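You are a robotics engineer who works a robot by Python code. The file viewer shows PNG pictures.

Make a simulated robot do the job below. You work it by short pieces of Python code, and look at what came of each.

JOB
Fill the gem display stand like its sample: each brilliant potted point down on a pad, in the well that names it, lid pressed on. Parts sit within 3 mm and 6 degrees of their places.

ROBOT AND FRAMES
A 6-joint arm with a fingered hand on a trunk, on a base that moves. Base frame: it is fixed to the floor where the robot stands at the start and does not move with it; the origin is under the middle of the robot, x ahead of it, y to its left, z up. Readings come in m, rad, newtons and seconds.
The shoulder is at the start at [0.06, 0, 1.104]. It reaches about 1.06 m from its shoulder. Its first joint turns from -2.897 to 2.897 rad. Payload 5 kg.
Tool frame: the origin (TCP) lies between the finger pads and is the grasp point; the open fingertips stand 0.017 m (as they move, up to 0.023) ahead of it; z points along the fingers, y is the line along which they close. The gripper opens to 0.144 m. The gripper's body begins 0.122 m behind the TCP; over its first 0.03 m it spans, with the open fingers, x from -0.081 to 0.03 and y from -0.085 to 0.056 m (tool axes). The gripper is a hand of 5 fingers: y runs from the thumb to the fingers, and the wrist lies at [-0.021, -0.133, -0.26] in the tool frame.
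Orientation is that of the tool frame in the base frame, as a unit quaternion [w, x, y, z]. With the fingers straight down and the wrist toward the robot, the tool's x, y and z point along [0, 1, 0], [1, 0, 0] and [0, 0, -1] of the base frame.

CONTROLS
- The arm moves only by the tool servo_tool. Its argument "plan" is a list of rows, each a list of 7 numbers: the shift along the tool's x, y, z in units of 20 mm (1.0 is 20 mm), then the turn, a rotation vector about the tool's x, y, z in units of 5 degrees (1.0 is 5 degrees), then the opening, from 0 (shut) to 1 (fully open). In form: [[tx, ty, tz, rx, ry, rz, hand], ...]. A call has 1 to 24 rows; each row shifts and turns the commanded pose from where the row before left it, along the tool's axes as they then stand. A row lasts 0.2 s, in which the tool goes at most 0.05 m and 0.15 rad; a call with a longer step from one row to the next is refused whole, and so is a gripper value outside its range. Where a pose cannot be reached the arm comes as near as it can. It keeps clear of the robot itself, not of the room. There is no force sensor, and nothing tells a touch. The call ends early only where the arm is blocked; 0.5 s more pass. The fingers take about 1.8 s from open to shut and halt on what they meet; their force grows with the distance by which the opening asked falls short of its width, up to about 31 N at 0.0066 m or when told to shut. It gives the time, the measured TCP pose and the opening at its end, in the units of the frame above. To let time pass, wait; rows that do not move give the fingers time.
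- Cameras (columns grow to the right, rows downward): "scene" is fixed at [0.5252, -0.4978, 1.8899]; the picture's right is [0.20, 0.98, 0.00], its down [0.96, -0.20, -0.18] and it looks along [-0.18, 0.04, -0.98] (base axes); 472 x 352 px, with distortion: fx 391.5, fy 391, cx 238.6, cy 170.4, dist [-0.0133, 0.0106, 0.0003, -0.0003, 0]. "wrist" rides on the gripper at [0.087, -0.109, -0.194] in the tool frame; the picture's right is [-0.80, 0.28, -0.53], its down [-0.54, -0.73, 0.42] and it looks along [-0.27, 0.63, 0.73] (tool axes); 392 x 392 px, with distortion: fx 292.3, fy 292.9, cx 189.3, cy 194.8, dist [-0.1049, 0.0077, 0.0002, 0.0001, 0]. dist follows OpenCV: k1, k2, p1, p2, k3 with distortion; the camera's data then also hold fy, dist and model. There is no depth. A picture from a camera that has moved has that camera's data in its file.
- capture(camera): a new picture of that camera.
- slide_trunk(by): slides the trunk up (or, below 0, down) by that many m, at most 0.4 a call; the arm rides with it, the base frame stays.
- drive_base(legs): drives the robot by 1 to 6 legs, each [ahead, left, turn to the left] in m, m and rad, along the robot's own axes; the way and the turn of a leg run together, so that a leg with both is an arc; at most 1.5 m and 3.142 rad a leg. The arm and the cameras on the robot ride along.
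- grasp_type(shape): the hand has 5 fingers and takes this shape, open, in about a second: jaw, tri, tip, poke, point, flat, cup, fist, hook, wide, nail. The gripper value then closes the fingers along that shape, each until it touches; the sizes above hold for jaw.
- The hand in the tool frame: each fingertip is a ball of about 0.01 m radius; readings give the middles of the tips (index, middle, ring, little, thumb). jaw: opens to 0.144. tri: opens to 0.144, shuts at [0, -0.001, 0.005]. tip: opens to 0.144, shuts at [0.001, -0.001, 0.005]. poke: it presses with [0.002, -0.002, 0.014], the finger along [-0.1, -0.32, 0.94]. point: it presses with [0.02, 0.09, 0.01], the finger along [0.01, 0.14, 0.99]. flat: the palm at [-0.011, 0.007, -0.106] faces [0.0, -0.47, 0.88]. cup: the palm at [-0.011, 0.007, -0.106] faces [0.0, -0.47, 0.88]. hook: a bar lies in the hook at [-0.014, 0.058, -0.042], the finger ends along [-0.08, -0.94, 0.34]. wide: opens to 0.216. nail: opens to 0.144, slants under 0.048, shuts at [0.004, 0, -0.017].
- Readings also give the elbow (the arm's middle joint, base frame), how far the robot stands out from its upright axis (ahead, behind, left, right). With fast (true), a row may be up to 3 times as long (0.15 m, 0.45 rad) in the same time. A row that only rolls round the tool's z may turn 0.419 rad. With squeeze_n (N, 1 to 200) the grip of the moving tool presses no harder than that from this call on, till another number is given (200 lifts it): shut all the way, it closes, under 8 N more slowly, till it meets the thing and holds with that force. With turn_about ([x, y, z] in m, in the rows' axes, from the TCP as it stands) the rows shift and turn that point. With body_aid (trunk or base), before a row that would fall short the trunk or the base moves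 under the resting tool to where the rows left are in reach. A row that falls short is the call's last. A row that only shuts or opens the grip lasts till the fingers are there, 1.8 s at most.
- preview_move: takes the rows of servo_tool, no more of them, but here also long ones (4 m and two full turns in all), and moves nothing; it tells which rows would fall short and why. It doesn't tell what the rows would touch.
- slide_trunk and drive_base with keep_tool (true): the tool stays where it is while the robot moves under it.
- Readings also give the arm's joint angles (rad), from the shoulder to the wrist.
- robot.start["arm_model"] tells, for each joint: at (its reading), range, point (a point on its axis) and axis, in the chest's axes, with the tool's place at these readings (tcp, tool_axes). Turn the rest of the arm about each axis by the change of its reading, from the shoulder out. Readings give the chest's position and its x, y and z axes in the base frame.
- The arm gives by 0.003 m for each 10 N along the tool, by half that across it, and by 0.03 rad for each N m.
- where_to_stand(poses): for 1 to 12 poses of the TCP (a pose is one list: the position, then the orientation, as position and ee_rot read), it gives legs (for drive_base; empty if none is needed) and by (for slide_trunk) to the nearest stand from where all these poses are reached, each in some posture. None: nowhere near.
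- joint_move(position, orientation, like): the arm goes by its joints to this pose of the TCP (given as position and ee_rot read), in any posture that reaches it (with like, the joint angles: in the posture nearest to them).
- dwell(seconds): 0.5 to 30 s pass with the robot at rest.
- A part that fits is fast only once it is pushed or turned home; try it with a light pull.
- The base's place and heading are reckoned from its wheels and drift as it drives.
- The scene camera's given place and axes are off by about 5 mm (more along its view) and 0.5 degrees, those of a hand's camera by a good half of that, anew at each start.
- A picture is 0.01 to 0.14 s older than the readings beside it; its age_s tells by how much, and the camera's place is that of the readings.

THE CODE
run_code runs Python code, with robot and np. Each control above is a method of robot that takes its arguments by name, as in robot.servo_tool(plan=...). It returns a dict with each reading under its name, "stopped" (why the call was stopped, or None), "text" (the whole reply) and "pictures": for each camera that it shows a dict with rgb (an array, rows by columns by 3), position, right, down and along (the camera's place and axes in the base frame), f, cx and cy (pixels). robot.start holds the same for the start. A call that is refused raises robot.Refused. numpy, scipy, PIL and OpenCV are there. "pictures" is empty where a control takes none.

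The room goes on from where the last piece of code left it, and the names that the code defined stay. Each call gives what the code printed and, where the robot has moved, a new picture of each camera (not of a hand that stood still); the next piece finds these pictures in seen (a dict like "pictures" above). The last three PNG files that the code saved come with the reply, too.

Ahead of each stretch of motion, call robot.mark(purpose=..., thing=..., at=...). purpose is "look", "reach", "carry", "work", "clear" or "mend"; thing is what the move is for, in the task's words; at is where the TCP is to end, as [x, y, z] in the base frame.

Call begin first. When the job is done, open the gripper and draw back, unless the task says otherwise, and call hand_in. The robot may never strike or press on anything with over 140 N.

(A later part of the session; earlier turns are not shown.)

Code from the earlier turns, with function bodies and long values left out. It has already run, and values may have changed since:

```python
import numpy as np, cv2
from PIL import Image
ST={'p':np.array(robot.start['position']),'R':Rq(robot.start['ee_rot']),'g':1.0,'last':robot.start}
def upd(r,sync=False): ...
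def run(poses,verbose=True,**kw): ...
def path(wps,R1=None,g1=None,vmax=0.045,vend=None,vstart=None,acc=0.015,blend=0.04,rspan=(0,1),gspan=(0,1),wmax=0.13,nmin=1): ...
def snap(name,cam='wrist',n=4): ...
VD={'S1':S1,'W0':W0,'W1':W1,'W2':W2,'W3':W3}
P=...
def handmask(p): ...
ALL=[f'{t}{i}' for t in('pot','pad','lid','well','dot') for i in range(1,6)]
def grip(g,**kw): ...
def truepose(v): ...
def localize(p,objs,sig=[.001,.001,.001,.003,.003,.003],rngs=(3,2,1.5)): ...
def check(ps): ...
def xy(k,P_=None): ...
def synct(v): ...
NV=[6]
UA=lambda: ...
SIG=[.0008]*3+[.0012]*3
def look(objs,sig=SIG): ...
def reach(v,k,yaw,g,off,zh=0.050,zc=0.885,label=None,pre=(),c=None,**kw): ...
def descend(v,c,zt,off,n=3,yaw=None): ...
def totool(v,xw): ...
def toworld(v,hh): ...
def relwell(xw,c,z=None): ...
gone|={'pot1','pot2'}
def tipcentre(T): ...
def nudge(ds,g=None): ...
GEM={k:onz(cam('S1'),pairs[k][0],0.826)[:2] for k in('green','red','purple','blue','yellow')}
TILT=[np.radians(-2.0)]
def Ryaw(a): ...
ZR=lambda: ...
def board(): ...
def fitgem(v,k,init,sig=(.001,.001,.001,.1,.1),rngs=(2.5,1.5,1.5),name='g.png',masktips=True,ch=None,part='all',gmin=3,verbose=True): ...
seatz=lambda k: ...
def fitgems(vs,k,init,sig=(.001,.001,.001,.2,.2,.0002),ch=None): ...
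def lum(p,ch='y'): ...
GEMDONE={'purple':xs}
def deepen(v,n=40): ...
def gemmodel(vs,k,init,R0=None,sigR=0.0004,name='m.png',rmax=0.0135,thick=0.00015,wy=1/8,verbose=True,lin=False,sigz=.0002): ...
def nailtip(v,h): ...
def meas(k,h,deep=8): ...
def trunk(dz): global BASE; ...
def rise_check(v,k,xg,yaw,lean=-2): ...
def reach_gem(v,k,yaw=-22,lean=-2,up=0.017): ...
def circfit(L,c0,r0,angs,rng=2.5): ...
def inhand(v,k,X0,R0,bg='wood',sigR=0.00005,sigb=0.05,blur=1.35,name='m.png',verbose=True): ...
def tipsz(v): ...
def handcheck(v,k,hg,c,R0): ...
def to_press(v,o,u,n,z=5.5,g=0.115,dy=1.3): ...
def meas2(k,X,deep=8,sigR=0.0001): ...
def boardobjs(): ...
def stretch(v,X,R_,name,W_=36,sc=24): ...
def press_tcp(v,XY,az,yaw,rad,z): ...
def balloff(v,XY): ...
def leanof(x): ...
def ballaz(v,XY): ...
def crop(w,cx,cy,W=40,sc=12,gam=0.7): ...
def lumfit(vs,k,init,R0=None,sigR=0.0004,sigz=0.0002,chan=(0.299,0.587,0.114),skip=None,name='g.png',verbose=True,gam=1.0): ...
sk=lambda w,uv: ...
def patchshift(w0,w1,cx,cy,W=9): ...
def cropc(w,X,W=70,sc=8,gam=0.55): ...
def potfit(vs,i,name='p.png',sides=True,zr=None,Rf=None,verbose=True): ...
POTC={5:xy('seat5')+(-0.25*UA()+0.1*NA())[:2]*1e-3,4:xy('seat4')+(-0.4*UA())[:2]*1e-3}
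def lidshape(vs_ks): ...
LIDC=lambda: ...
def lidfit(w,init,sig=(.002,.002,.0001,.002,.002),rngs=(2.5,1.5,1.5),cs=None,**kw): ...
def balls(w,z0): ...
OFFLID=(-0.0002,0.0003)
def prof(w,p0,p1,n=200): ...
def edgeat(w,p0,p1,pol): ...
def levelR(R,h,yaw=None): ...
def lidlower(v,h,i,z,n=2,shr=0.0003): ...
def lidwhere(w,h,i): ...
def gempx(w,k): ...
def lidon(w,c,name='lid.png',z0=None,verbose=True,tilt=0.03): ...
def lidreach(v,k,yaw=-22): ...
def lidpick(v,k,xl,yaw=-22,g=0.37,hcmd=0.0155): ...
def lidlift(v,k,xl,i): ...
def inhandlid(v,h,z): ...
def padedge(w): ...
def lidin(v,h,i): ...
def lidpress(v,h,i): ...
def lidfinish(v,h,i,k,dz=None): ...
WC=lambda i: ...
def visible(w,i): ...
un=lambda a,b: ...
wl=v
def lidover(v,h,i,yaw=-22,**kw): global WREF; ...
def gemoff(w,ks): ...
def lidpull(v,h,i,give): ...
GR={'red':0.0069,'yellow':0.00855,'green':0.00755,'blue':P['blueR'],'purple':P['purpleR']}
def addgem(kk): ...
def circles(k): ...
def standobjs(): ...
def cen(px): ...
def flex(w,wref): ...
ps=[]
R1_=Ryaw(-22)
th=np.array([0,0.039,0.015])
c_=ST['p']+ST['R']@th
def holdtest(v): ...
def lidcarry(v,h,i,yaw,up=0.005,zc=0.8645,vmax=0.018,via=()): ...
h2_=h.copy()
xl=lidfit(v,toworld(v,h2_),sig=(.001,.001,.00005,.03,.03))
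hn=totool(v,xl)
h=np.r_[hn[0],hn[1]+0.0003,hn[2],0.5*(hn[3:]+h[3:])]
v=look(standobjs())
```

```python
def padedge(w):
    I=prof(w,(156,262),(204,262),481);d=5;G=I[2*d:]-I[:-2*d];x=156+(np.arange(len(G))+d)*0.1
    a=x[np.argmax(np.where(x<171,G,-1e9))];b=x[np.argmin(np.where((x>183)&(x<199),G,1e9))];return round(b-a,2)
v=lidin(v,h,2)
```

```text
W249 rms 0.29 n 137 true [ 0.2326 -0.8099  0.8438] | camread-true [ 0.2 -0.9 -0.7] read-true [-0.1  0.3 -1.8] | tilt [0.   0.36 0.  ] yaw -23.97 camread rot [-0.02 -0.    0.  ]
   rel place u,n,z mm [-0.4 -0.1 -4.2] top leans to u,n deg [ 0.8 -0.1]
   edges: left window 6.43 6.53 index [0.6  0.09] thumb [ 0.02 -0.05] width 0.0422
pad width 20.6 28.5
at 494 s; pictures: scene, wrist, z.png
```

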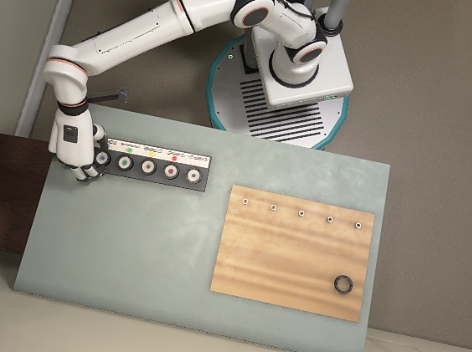

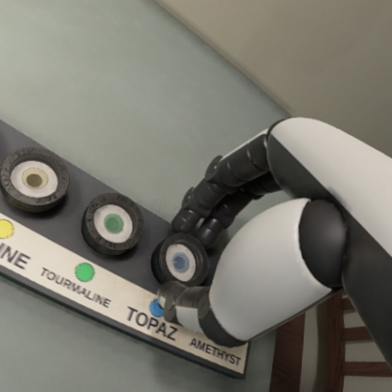

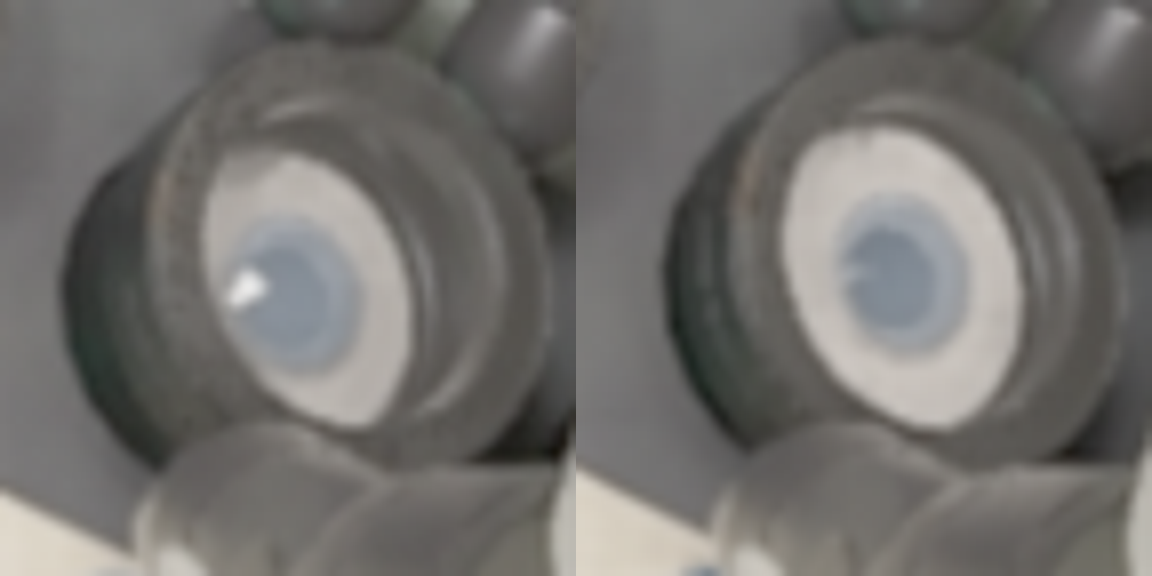

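```python
def gemthru(w,k):
    deepen(w,12)
    xg=fitgem(w,k,np.r_[GEMDONE[k][:2],seatz(k)],sig=(.001,.001,.0003,.2,.2),masktips=False);xs=fitgems([w],k,xg[:3],sig=(.001,.001,.0002,.2,.2,.0004));return xs
xs=gemthru(v,'blue');xm=gemmodel([v],'blue',xs[:3],rmax=0.0115,lin=True)
xl=lidon(v,POTC[2],tilt=0.1)
```

```text
W249 blue [ 0.2342 -0.8112  0.8336] leans u,n [ 0.1 -2.2] sd [1.1 1.5] n 60 rms 0.17 | in tool [-0.5  2.  10.3]
['W249'] blue [ 0.2342 -0.8112  0.8336] R 8.15 leans u,n [-3.   0.7] sd [1.3 1.3] [0.09 0.14 0.2 ] n [60]
['W249'] blue [ 0.2342 -0.811   0.8335] R 8.02 LEANS u,n [-2.2  0.7] sd [0.2 0.2] blur [0.74 1.55 0.5 ] rms 1.01 shadow [ 0.2 -2.4  0.1] 1.72 hole u,n [-1.1   0.53 -1.1 ]
   rel place u,n,z mm [-0.5 -0.2 19.9] top leans to u,n deg [-0.7 -0.7]
at 494 s; pictures: g.png, m.png, lid.png
```

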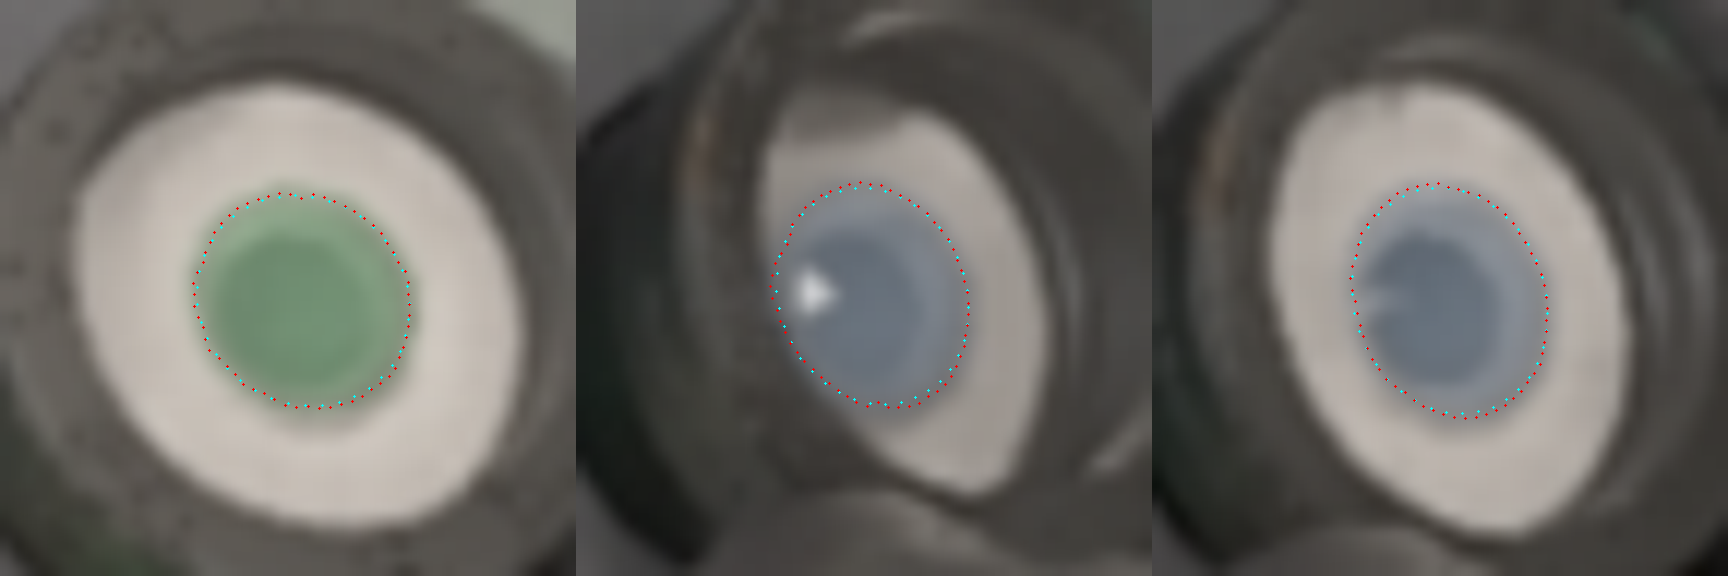

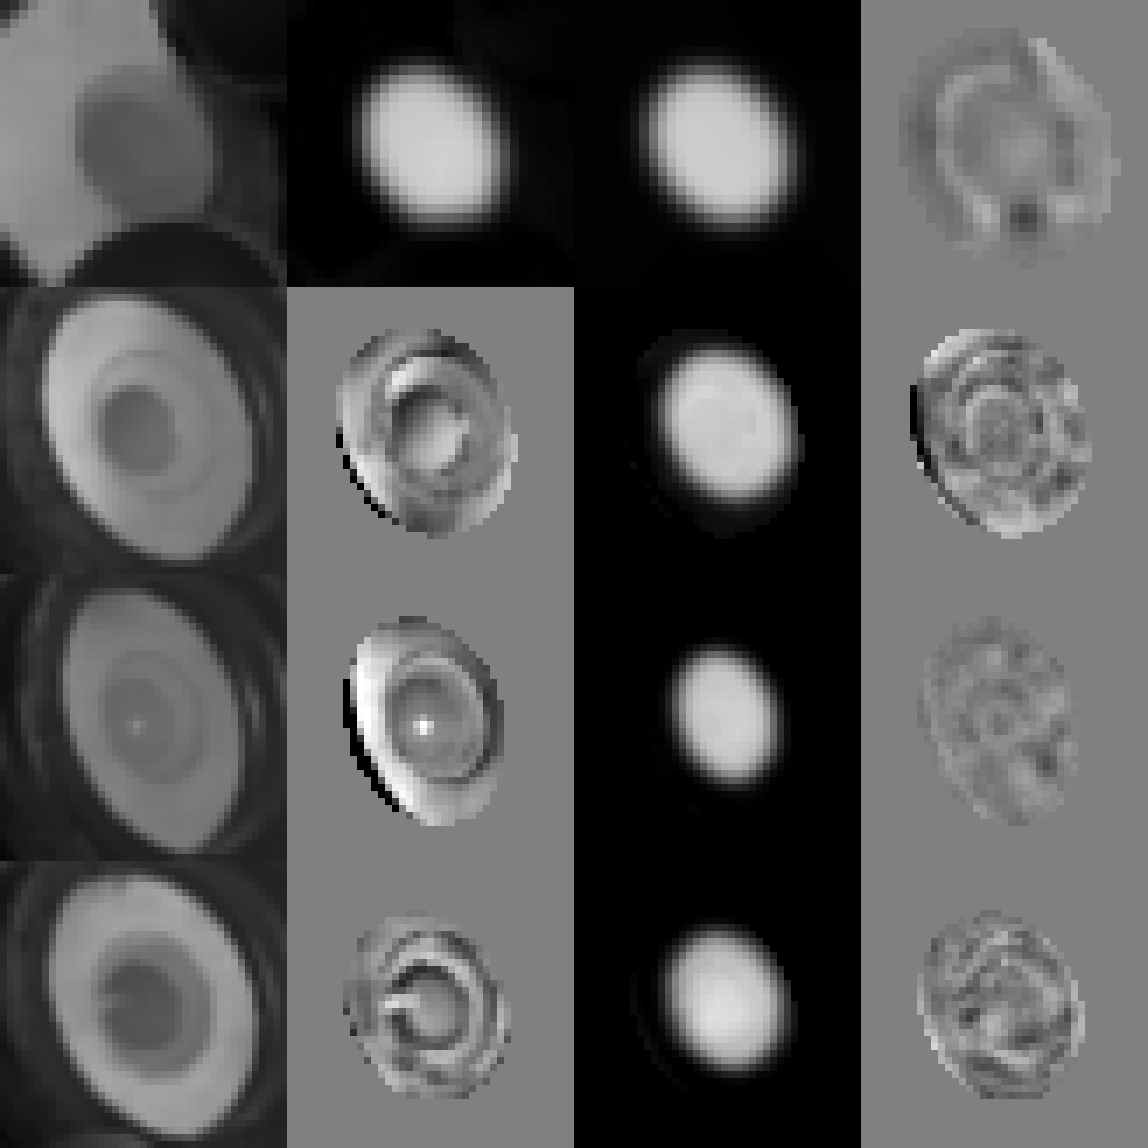

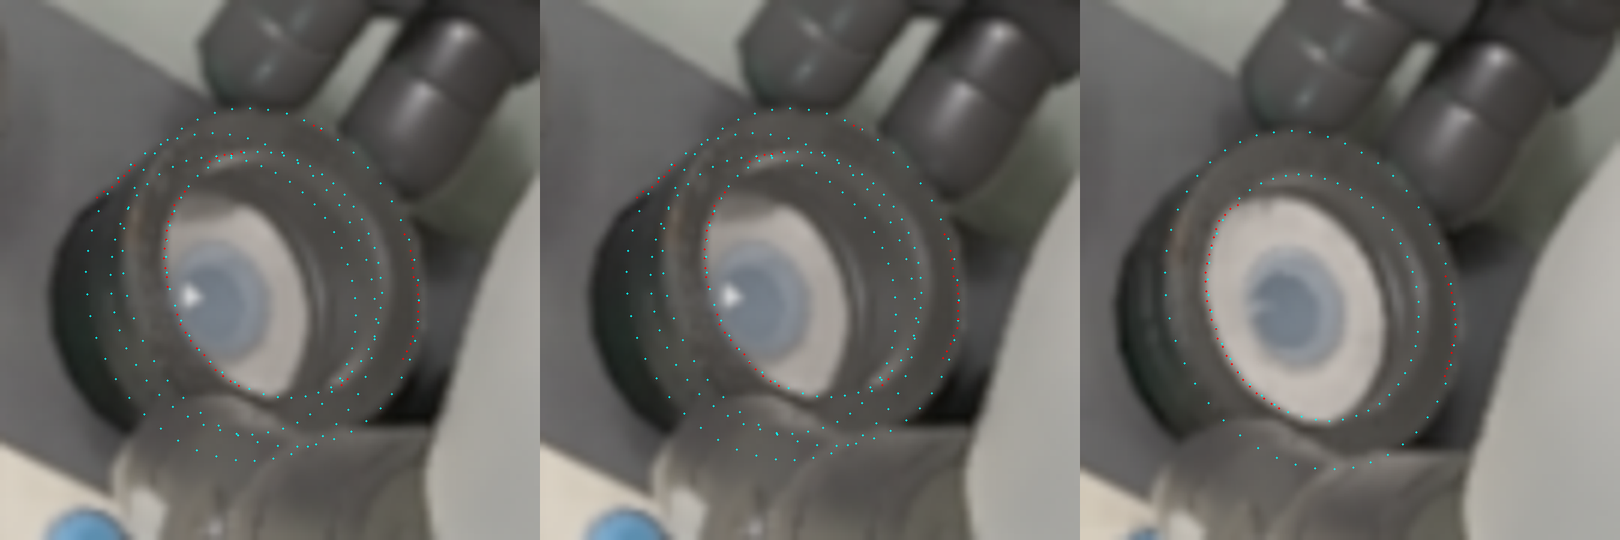

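```python
def lidpress(v,h,i,sq=13):
    synct(v);z=(toworld(v,h)[2]-ZR())*1e3;tot=z+5.8+6.5
    r=run(grip(0)+nudge([(0,0,-tot*a) for a in (0.22,0.24,0.24,0.2,0.1,0)]),squeeze_n=sq)
    w=look(standobjs());lidwhere(w,h,i);give=(truepose(w)[0]-ST['p'])*1e3;print('give',give.round(1),'pad width',padedge(v),padedge(w));return w,give[2]
def lidpull(v,h,i,give,up=4.8):
    robot.mark(purpose='work',thing='lid, light pull to check it',at=list(ST['p']+[0,0,(give+up)*1e-3]))
    r=run(nudge([(0,0,give*a) for a in (0.45,0.4)]))
    r=run(nudge([(0,0,(give*0.15+up)*a) for a in (0.35,0.4,0.25)]),squeeze_n=7)
    w=look(standobjs());deepen(w,4);lidwhere(w,h,i);print('pad width',padedge(v),padedge(w),'TCP rise',round((truepose(w)[0][2]-truepose(v)[0][2])*1e3,1))
    Image.fromarray(np.hstack([crop(q,176,264,W=72,sc=8,gam=0.55) for q in (v,w)])).save('z.png');return w
v,give=lidpress(v,h,2);wp=v
if give>4: v=lidpull(v,h,2,give)
xt=lidon(v,POTC[2],z0=P['zs']+0.021,tilt=0.2)
xg=fitgem(v,'blue',np.r_[xs[:2],seatz('blue')+0.002],sig=(.0003,.0003,.003,.3,.3),masktips=False);print('gem up by',(xg[2]-seatz('blue'))*1e3)
```

```text
t 495.2 n 7 pos [0.2323, -0.8106, 0.8394] err mm [-0.3 -0.7  3.6] rot deg [-0.19 -0.07 -0.11] w 0.0396 stop None
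W250 rms 0.29 n 137 true [ 0.2328 -0.8105  0.8416] | camread-true [-0.3 -0.4 -0.8] read-true [-0.5 -0.1 -2.2] | tilt [-0.05  0.18  0.  ] yaw -23.98 camread rot [-0.01  0.01  0.01]
   rel place u,n,z mm [-0.9  0.3 -6.4] top leans to u,n deg [ 0.8 -0.3]
   edges: left window 7.34 7.32 index [0.51 0.99] thumb [ 0.09 -0.98] width 0.0396
give [ 0.2 -0.5  5.9] pad width 28.5 28.5
t 495.8 n 2 pos [0.2341, -0.8106, 0.8405] err mm [ 1.5 -0.7 -0.3] rot deg [-0.09 -0.01  0.05] w 0.0399 stop None
t 496.9 n 3 pos [0.233, -0.8099, 0.845] err mm [ 0.4  0.  -1.4] rot deg [0.04 0.21 0.05] w 0.0399 stop None
W251 rms 0.29 n 140 true [ 0.2331 -0.8101  0.8462] | camread-true [ 1.   0.8 -1.7] read-true [-0.1  0.2 -1.2] | tilt [0.02 0.33 0.  ] yaw -23.98 camread rot [ 0.03 -0.01  0.01]
   rel place u,n,z mm [-0.4  0.4 -1.9] top leans to u,n deg [ 0.7 -0.2]
   edges: left window 6.88 6.95 index [0.13 0.17] thumb [ 0.   -0.25] width 0.0399
pad width 28.5 28.1 TCP rise 4.5
   rel place u,n,z mm [-0.2  0.1 22.9] top leans to u,n deg [-2.8 -0.9]
W251 blue [ 0.2344 -0.8107  0.8369] leans u,n [-2.1 -0.6] sd [1.1 1.5] n 60 rms 0.28 | in tool [-0.   1.5  9.3]
gem up by 3.5463305821994417
at 497 s; pictures: scene, wrist, z.png, lid.png, g.png
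```

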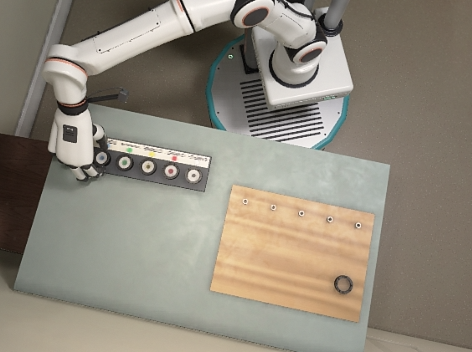

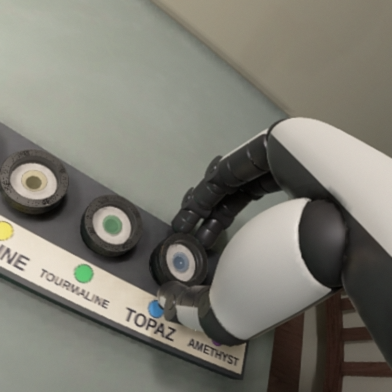

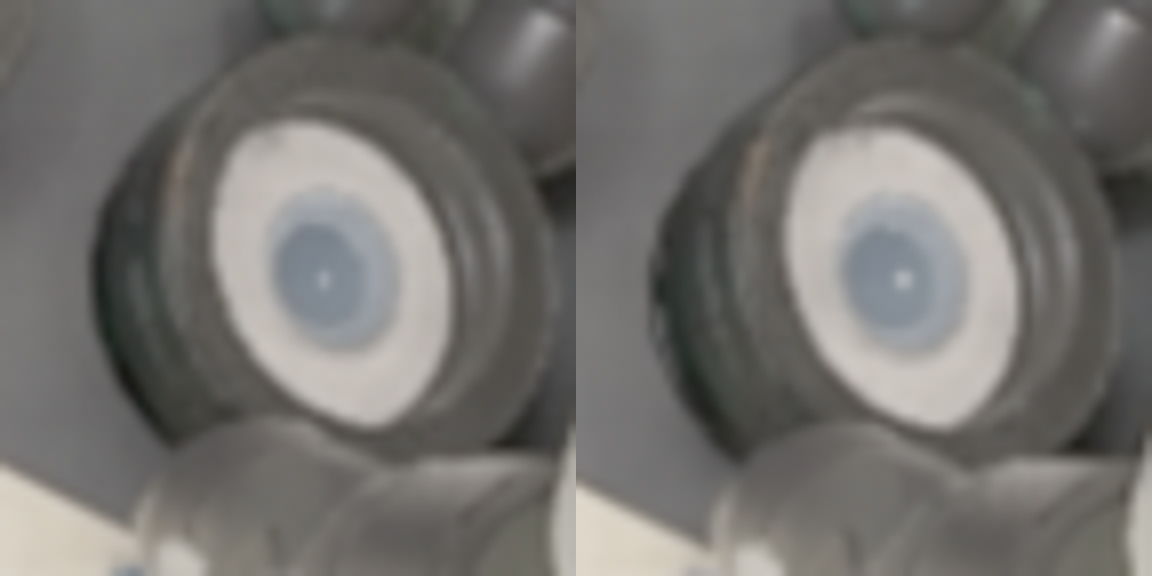

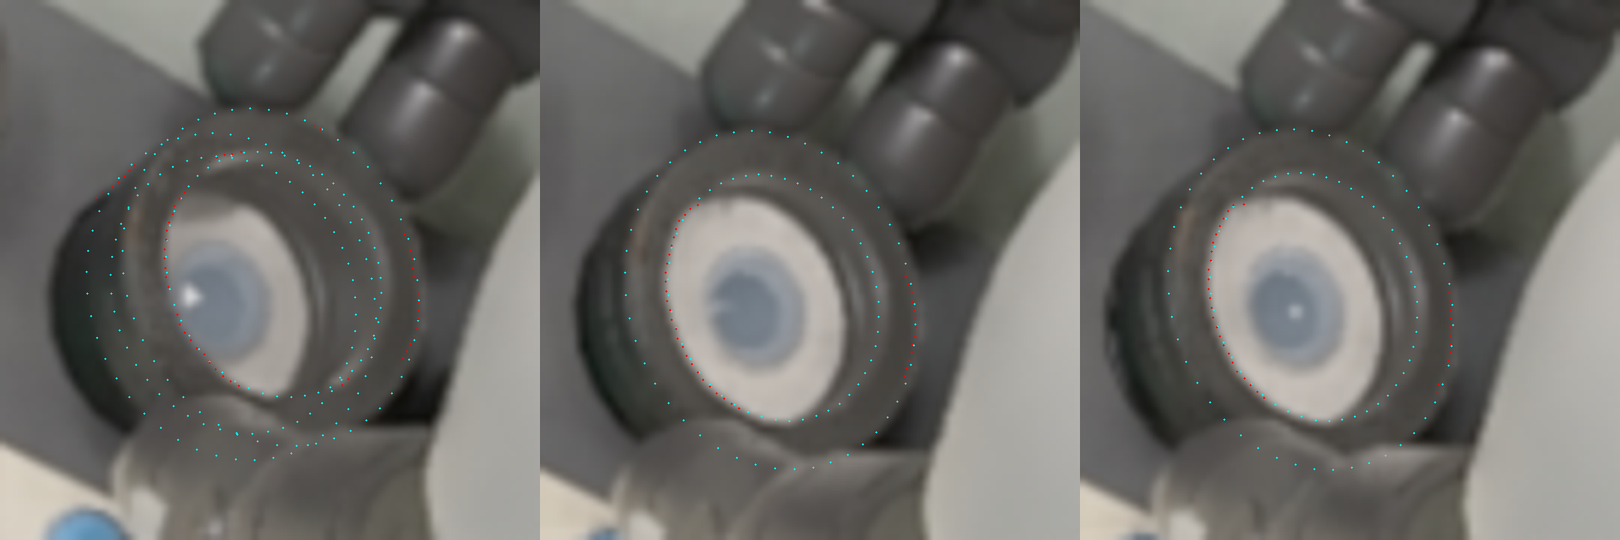

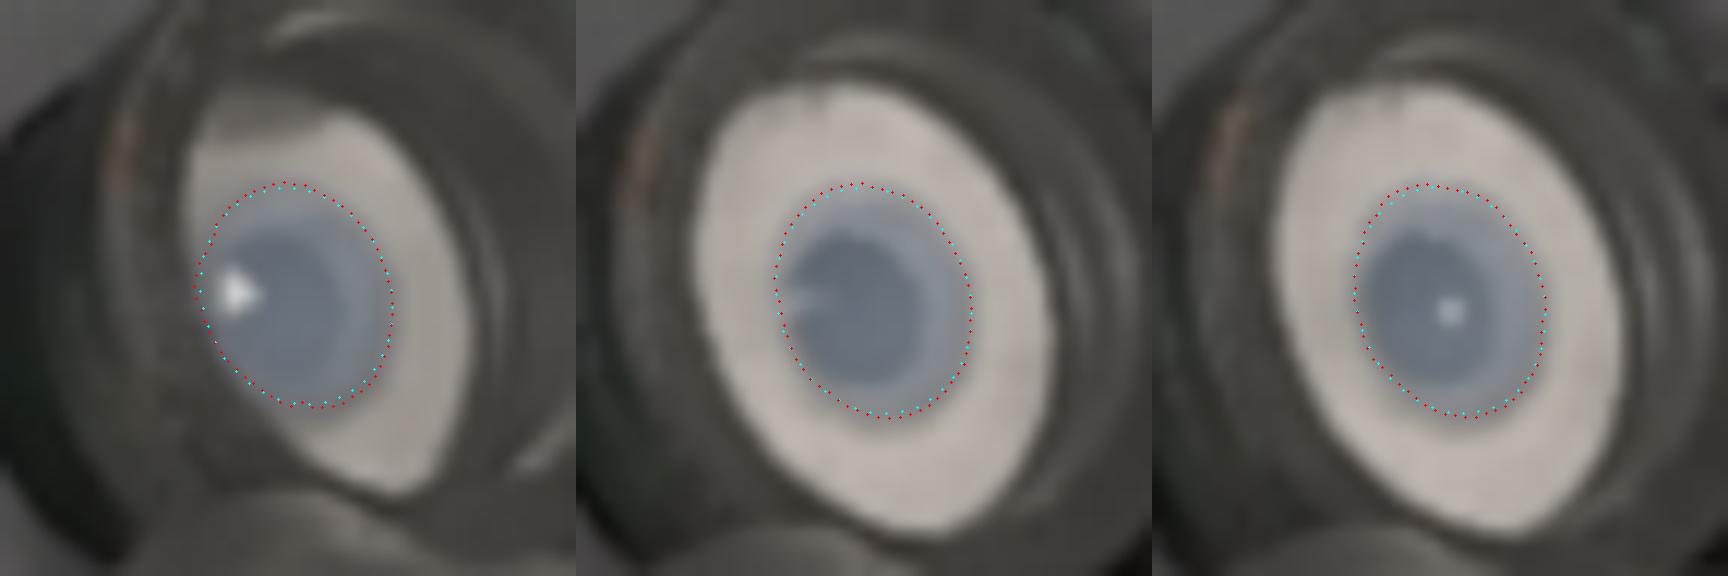

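```python
GEMDONE['blue'][:2]=xs[:2]
v=lidfinish(v,h,2,'blue',dz=4.0)
xl_=lumfit([v],'blue',GEMDONE['blue'][:3],R0=0.008)
```

```text
t 497.8 n 3 pos [0.2334, -0.811, 0.8426] err mm [ 0.3 -0.9  0.4] rot deg [-0.08  0.18  0.06] w 0.0401 stop None
W252 rms 0.28 n 137 true [ 0.2328 -0.81    0.8435] | camread-true [ 0.9 -0.5 -0.2] read-true [ 0.6 -1.  -0.9] | tilt [-0.    0.35  0.  ] yaw -23.93 camread rot [-0.03 -0.02  0.05]
   rel place u,n,z mm [-0.4  0.2 -4.5] top leans to u,n deg [ 0.8 -0.2]
   edges: left window 6.93 6.95 index [ 0.01 -0.01] thumb [ 0.31 -0.27] width 0.0401
t 499.5 n 1 pos [0.2324, -0.8101, 0.8407] err mm [-0.4 -0.1 -2.8] rot deg [0.04 0.22 0.1 ] w 0.0609 stop None
W253 rms 0.3 n 138 true [ 0.2331 -0.81    0.8423] | camread-true [ 1.2 -1.  -1.8] read-true [-0.7 -0.1 -1.6] | tilt [0.15 0.36 0.  ] yaw -24.0 camread rot [-0.01 -0.02 -0.02]
   rel place u,n,z mm [-0.5  0.2 19.2] top leans to u,n deg [-1.  -0.9]
W253 blue [ 0.2344 -0.8111  0.8334] leans u,n [ 0.1 -1.8] sd [1.1 1.6] n 60 rms 0.15 | in tool [-0.4  1.7  8.9]
['W253'] blue [ 0.2344 -0.8111  0.8334] R 8.15 leans u,n [-3.  1.] sd [1.3 1.3] [0.09 0.14 0.2 ] n [60]
['W253'] blue [ 0.2345 -0.811   0.8331] R 8.01 LEANS u,n [-2.7  0.7] sd [0.2 0.2] blur [0.74 1.51 0.35] rms 1.32 shadow [-0.  -2.1  0.2] 1.16 hole u,n [-0.87  0.47 -0.75]
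   rel place u,n,z mm [-0.7 -0.3  0.1] top leans to u,n deg [-3.  1.]
['W253'] blue [ 0.2342 -0.8114  0.8332] R 8.88 leans u,n [-6.6  2.5] sd [0.8 0.8] n [68] rms px 0.25
at 500 s; pictures: scene, wrist, lid.png, m.png, g.png
```

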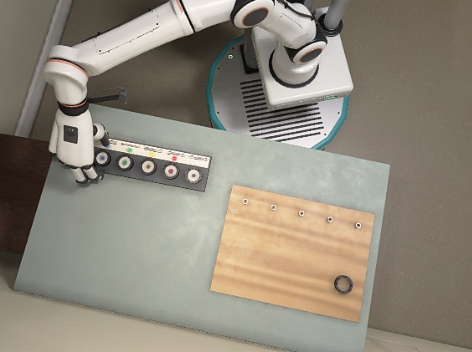

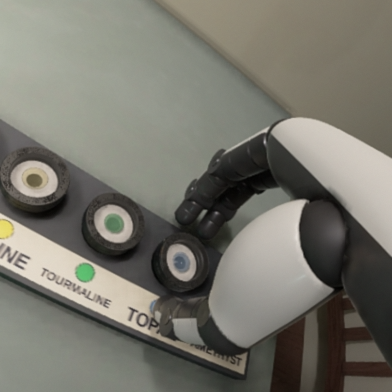

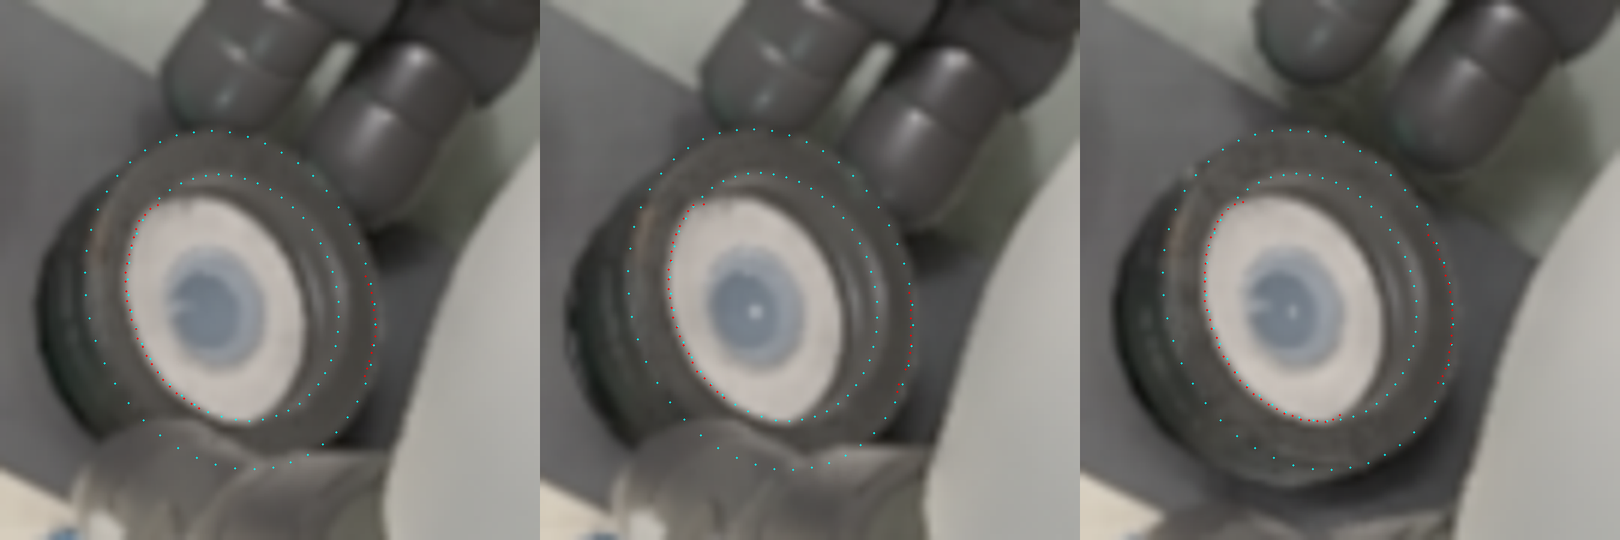

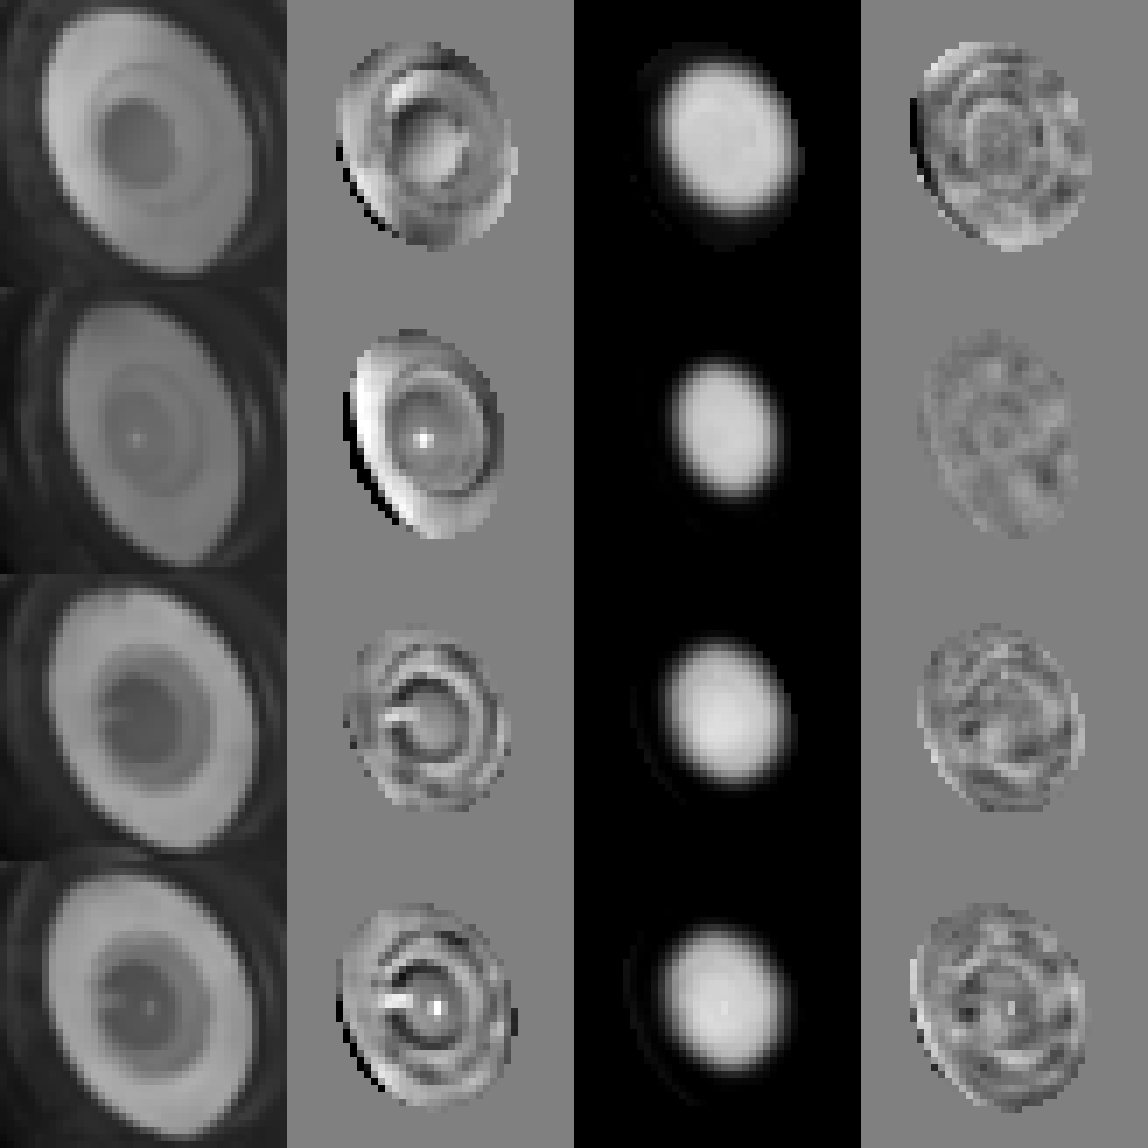

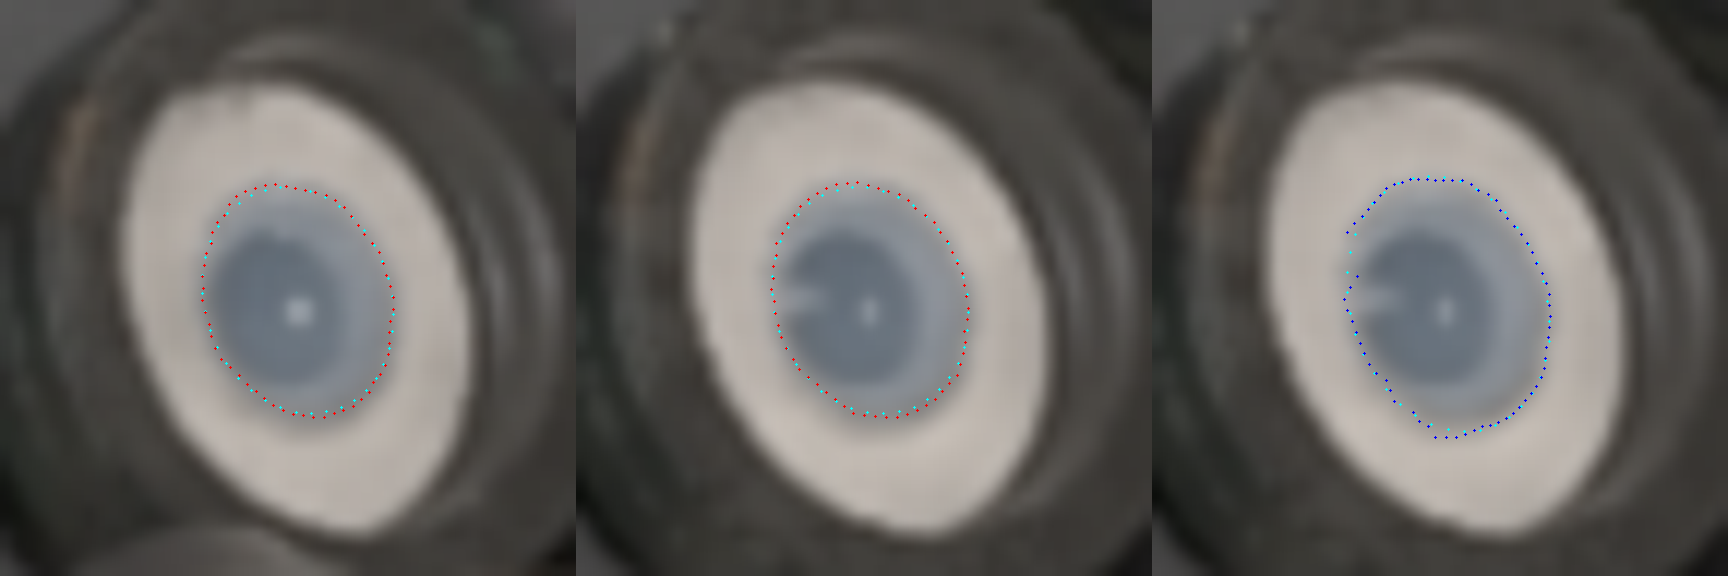

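```python
GEMDONE['blue'][:2]=[0.2344,-0.8111];GR['blue']=0.00815;addgem('blue')
v,xl=lidreach(v,'lid5');wref=v
ps=descend(v,xl[:2],P['zb']+0.0138,(-0.0002,0.0008),n=4,yaw=-22);g0=ST['g']
ps=[(p,R,g0+(0.38-g0)*min(1,(i+1)/3)) for i,(p,R,_) in enumerate(ps)]
r=run(ps);v=look(board()+['yellow','blue']);balls(v,P['zb']);xl=lidfit(v,np.r_[xl[:2],P['zb']])
```

```text
Traceback (most recent call last):
  File "code251", line 2, in <module>
    v,xl=lidreach(v,'lid5');wref=v
         ~~~~~~~~^^^^^^^^^^
  File "code217", line 3, in lidreach
    print(clear(k,yaw,0.04))
          ~~~~~^^^^^^^^^^^^
  File "code11", line 22, in clear
    return min((np.linalg.norm(t-o)-r-0.01,n) for t in T for o,r,n in ob)
ValueError: min() iterable argument is empty
at 500 s; pictures: none, as the robot has not moved
```

```python
def board(): return [k for k in ALL[:15] if k not in gone]+list(GEM)
def look(objs,sig=SIG):
    NV[0]+=1;p=snap(f'W{NV[0]}')
    try: localize(p,objs,sig=sig,rngs=(3,2,1.5))
    except Exception as e: print('no landmarks',p['name'],e);p['mask']=handmask(p)
    return p['name']
v=reach(v,'lid5',-22,0.41,OFFLID,zh=0.042,zc=0.878,label='lid')
xl=lidfit(v,np.r_[xy('lid5'),P['zb']]);wref=v
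```

```text
20 every row is in reach | min q6 0.89 max dq [0.1  0.08 0.   0.11 0.08 0.07 0.14]
t 504.7 n 20 pos [0.693, -0.2378, 0.8487] err mm [-0.  -0.2 -3.5] rot deg [-0.19  0.28 -0.17] w 0.0595 stop None
W254 rms 0.12 n 57 true [ 0.6933 -0.238   0.8485] | camread-true [ 1.  -1.3  0.2] read-true [-0.3  0.2  0.2] | tilt [-0.16  0.06 -0.  ] yaw -22.3 camread rot [-0.03 -0.02  0.  ]
W254 part [ 0.6932 -0.238   0.8101] tilt [0. 0.] sd [0.1 0.1 0.1] [0.1 0.1] rms 0.21 n 156 | in tool [ 0.  -0.  38.4]
at 505 s; pictures: scene, wrist, lid.png
```

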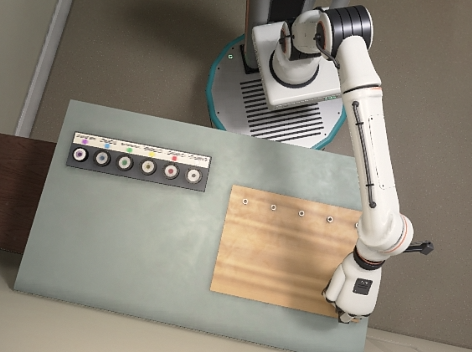

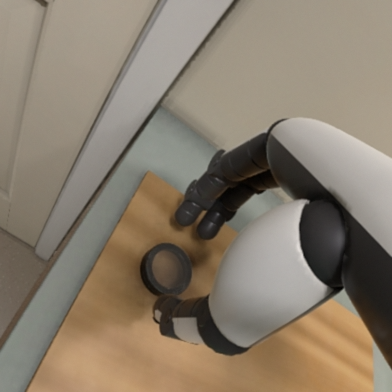

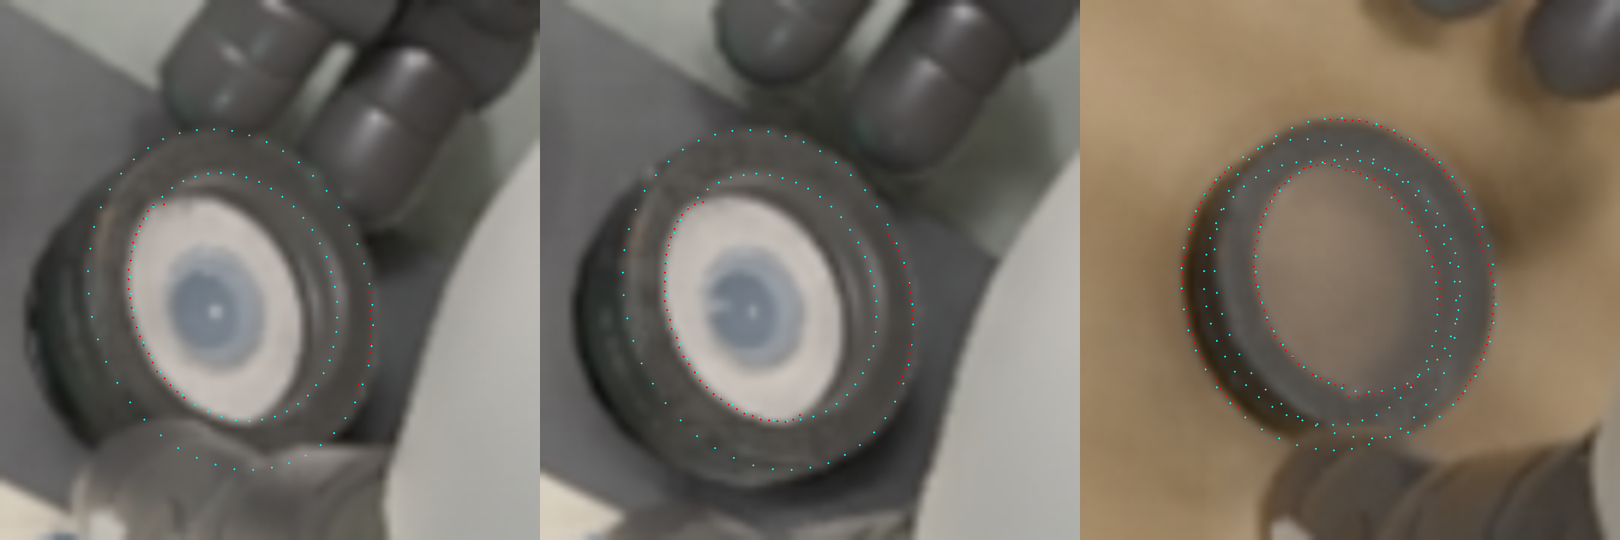

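```python
ps=descend(v,xl[:2],P['zb']+0.0137,(-0.0002,0.0008),n=4,yaw=-22);g0=ST['g']
ps=[(p,R,g0+(0.38-g0)*min(1,(i+1)/3)) for i,(p,R,_) in enumerate(ps)]
r=run(ps);v=look(board());balls(v,P['zb']);xl=lidfit(v,np.r_[xl[:2],P['zb']])
```

```text
t 505.8 n 4 pos [0.6935, -0.2396, 0.8261] err mm [ 1.  -2.   2.2] rot deg [0.03 0.16 0.14] w 0.0565 stop None
W255 rms 0.1 n 27 true [ 0.6929 -0.2384  0.8256] | camread-true [-0.3  0.7 -0.3] read-true [ 0.6 -1.2  0.5] | tilt [ 0.24  0.07 -0.  ] yaw -21.79 camread rot [0.02 0.01 0.  ]
TCP h 15.5 ball centres h (index, middle, thumb) [np.float64(10.6), np.float64(10.6), np.float64(12.6)] tips [[12.6, 37.5, 4.8], [-12.3, 38.1, 4.7], [0.0, -38.4, 3.0]]
W255 part [ 0.693  -0.2379  0.81  ] tilt [0.1 0. ] sd [0.1 0.1 0.2] [0.1 0.1] rms 0.35 n 141 | in tool [ 0.4 -0.1 15.6]
at 506 s; pictures: scene, wrist, lid.png
```

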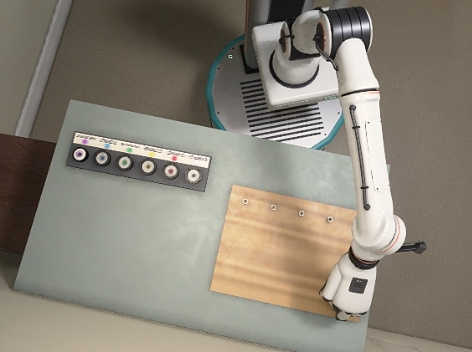

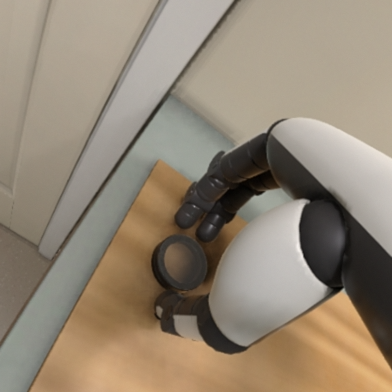

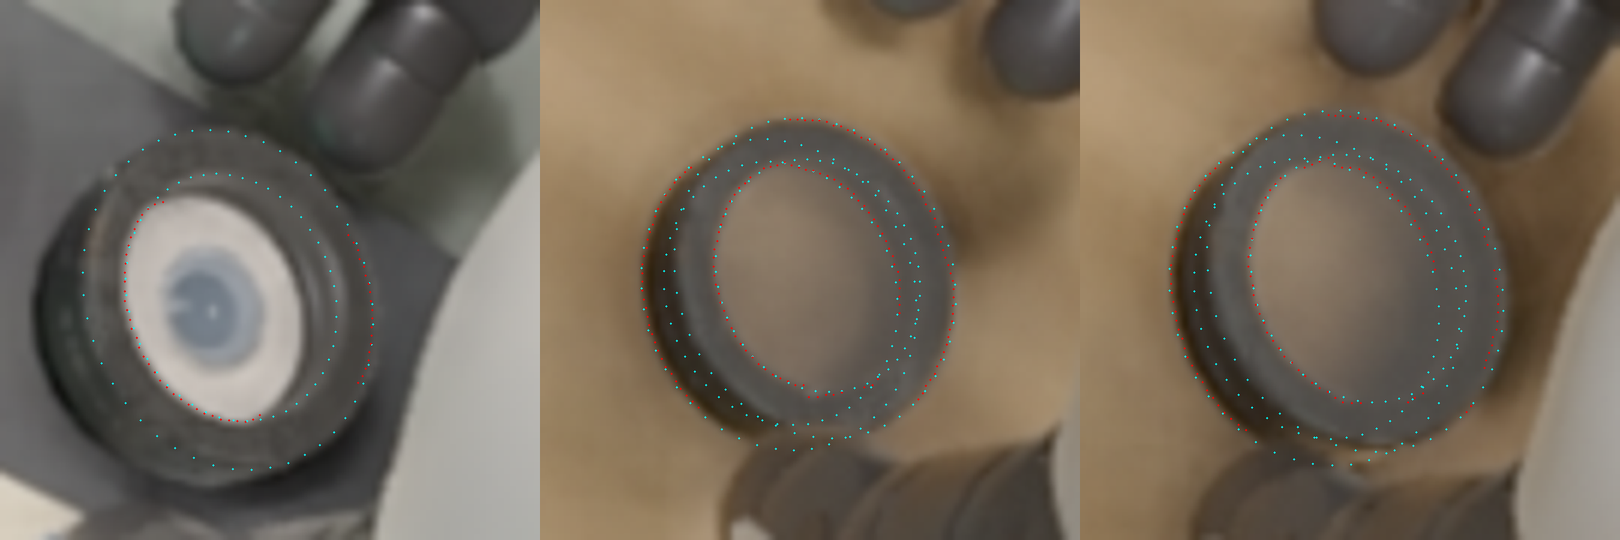

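```python
v,h=lidlift(v,'lid5',xl,1);v=holdtest(v)
h=inhandlid(v,h,0.0158);print(h.round(4),tipcentre(VD[v]['tips']))
```

```text
t 507.3 n 2 pos [0.6935, -0.2397, 0.8264] err mm [ 0.6 -1.3  0.8] rot deg [-0.21  0.09 -0.07] w 0.0413 stop None
[[0.0117, 0.0308, 0.0062], [-0.0119, 0.03, 0.0052]] [0.0001, -0.0322, 0.0037] (array([0.9, 0.2]), np.float64(32.4))
no landmarks W256 need at least one array to concatenate
TCP h 15.5 ball centres h (index, middle, thumb) [np.float64(9.3), np.float64(10.2), np.float64(11.9)] tips [[11.7, 30.8, 6.2], [-11.9, 30.0, 5.2], [0.1, -32.2, 3.7]]
W256 part [ 0.6939 -0.2371  0.8098] tilt [ 0.6 -0.6] sd [0.2 0.3 0.5] [0.5 0.5] rms 0.27 n 102 | in tool [ 1.   1.  15.9]
t 508.5 n 4 pos [0.6927, -0.2383, 0.8377] err mm [ 0.1 -0.5 -1. ] rot deg [-0.23  0.1  -0.04] w 0.0413 stop None
no landmarks W257 need at least one array to concatenate
W257 part [ 0.695  -0.2378  0.8218] tilt [-0.2 -1.3] sd [0.2 0.4 0.7] [0.4 0.5] rms 0.24 n 112 | in tool [ 0.5  1.3 17. ]
[ 0.001   0.001   0.0159 -0.0093 -0.0081 -0.9999] [ 5.000e-04  1.300e-03  1.700e-02  7.000e-04 -2.290e-02 -9.997e-01]
   rel place u,n,z mm [ 0.8  1.8 11.6] top leans to u,n deg [-0.3 -1.3]
no landmarks W258 need at least one array to concatenate
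W257 left foot 4.52 left window 4.42 right window 0.5 low window 6.63 width 0.0413
W258 left foot 4.52 left window 4.42 right window 0.5 low window 6.33 width 0.0413
tips [0. 0.] [ 0. -0.] [-0.  0.]
W258 part [ 0.6946 -0.2372  0.8227] tilt [ 0.4 -1.4] sd [0.1 0.1 0.1] [0.4 0.5] rms 0.21 n 110 | in tool [ 1.   0.8 15.8]
[ 1.000e-03  8.000e-04  1.580e-02 -1.030e-02 -2.150e-02 -9.997e-01] (array([ 2.2, -0.1]), np.float64(32.2))
at 510 s; pictures: scene, wrist, lid.png
```

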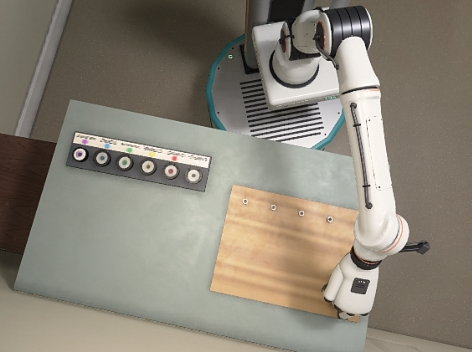

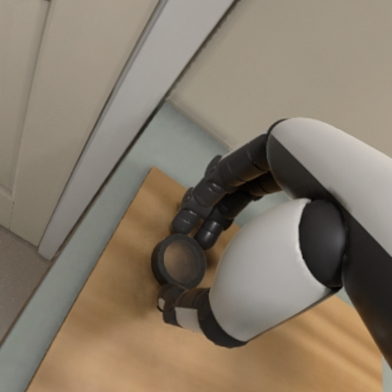

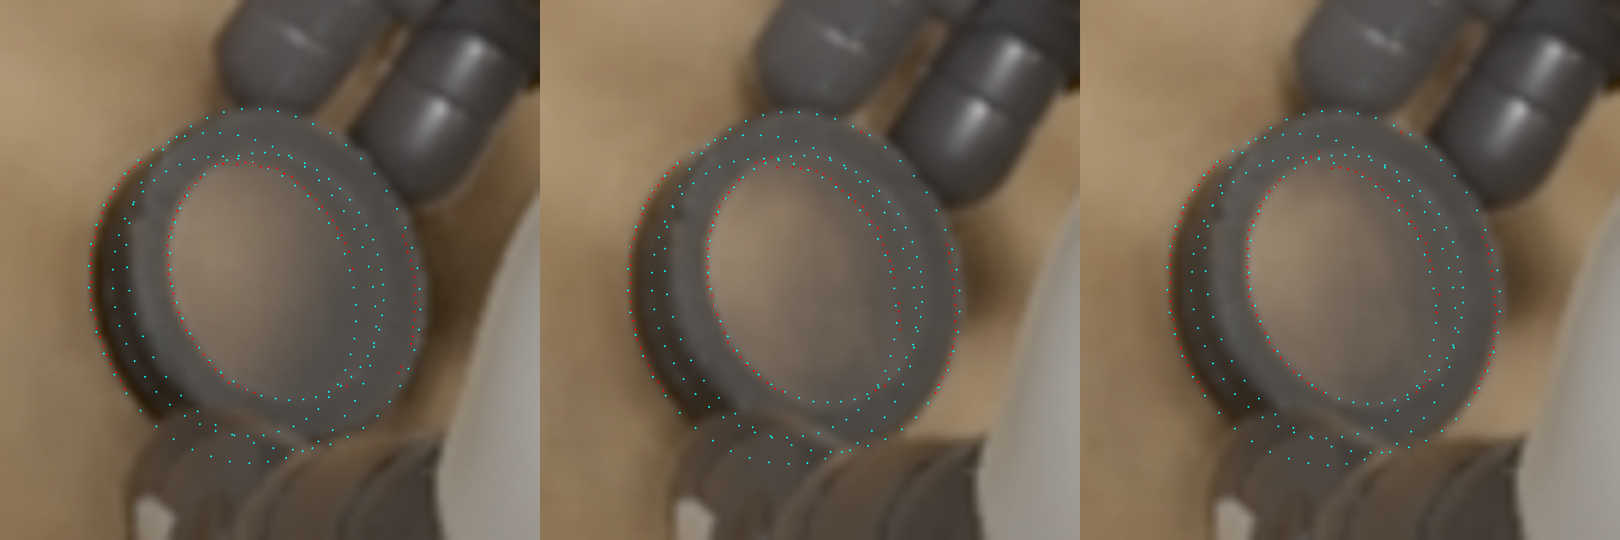

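```python
h=np.array([0.0009,0.0010,0.0161,-0.003,-0.014,-1.0]);h[3:]/=np.linalg.norm(h[3:]);wl=v
v,xl=lidover(v,h,1,yaw=-26)
gemoff(v,('green','blue','purple'));print(tipcentre(VD[v]['tips']))
```

```text
24 every row is in reach | min q6 0.8 max dq [0.04 0.03 0.   0.04 0.03 0.02 0.06]
t 515.6 n 24 pos [0.4382, -0.569, 0.8579] err mm [-0.6  2.4 -1.2] rot deg [-0.33  0.37  0.03] w 0.0413 stop None
t 520.7 n 23 pos [0.2099, -0.873, 0.8541] err mm [-0.3 -2.3  1.2] rot deg [-0.1   0.35 -0.09] w 0.0409 stop None
W259 rms 0.3 n 128 true [ 0.2095 -0.8729  0.8537] | camread-true [-0.8  0.1 -0. ] read-true [ 0.4 -0.1  0.4] | tilt [0.3  0.86 0.  ] yaw -26.15 camread rot [-0.03  0.04  0.08]
   rel place u,n,z mm [768.2 210.3  -9.3] top leans to u,n deg [-0.5 -0.7]
   edges: left window 4.42 4.03 index [0.77 1.45] thumb [-0.35  0.66] width 0.0413
   rel place u,n,z mm [-2.3  0.2  5.9] top leans to u,n deg [-0.1  0.1]
   edges: left window 4.42 4.17 index [0. 0.] thumb [0. 0.] width 0.0409
W259 part [ 0.2105 -0.8725  0.8376] tilt [-0.4  0.6] sd [0.2 0.2 0.3] [0.4 0.6] rms 0.34 n 86 | in tool [ 0.8  1.  16.1]
   rel place u,n,z mm [-2.3  0.2  5.9] top leans to u,n deg [0.6 0.4]
    green seen - known u,n [ 0.02 -0.09]
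    blue seen - known u,n [0.15 0.03]
    purple seen - known u,n [-0.9   0.36]
(array([ 1.9, -0.3]), np.float64(32.2))
at 521 s; pictures: scene, wrist, lid.png, z.png, g.png
```

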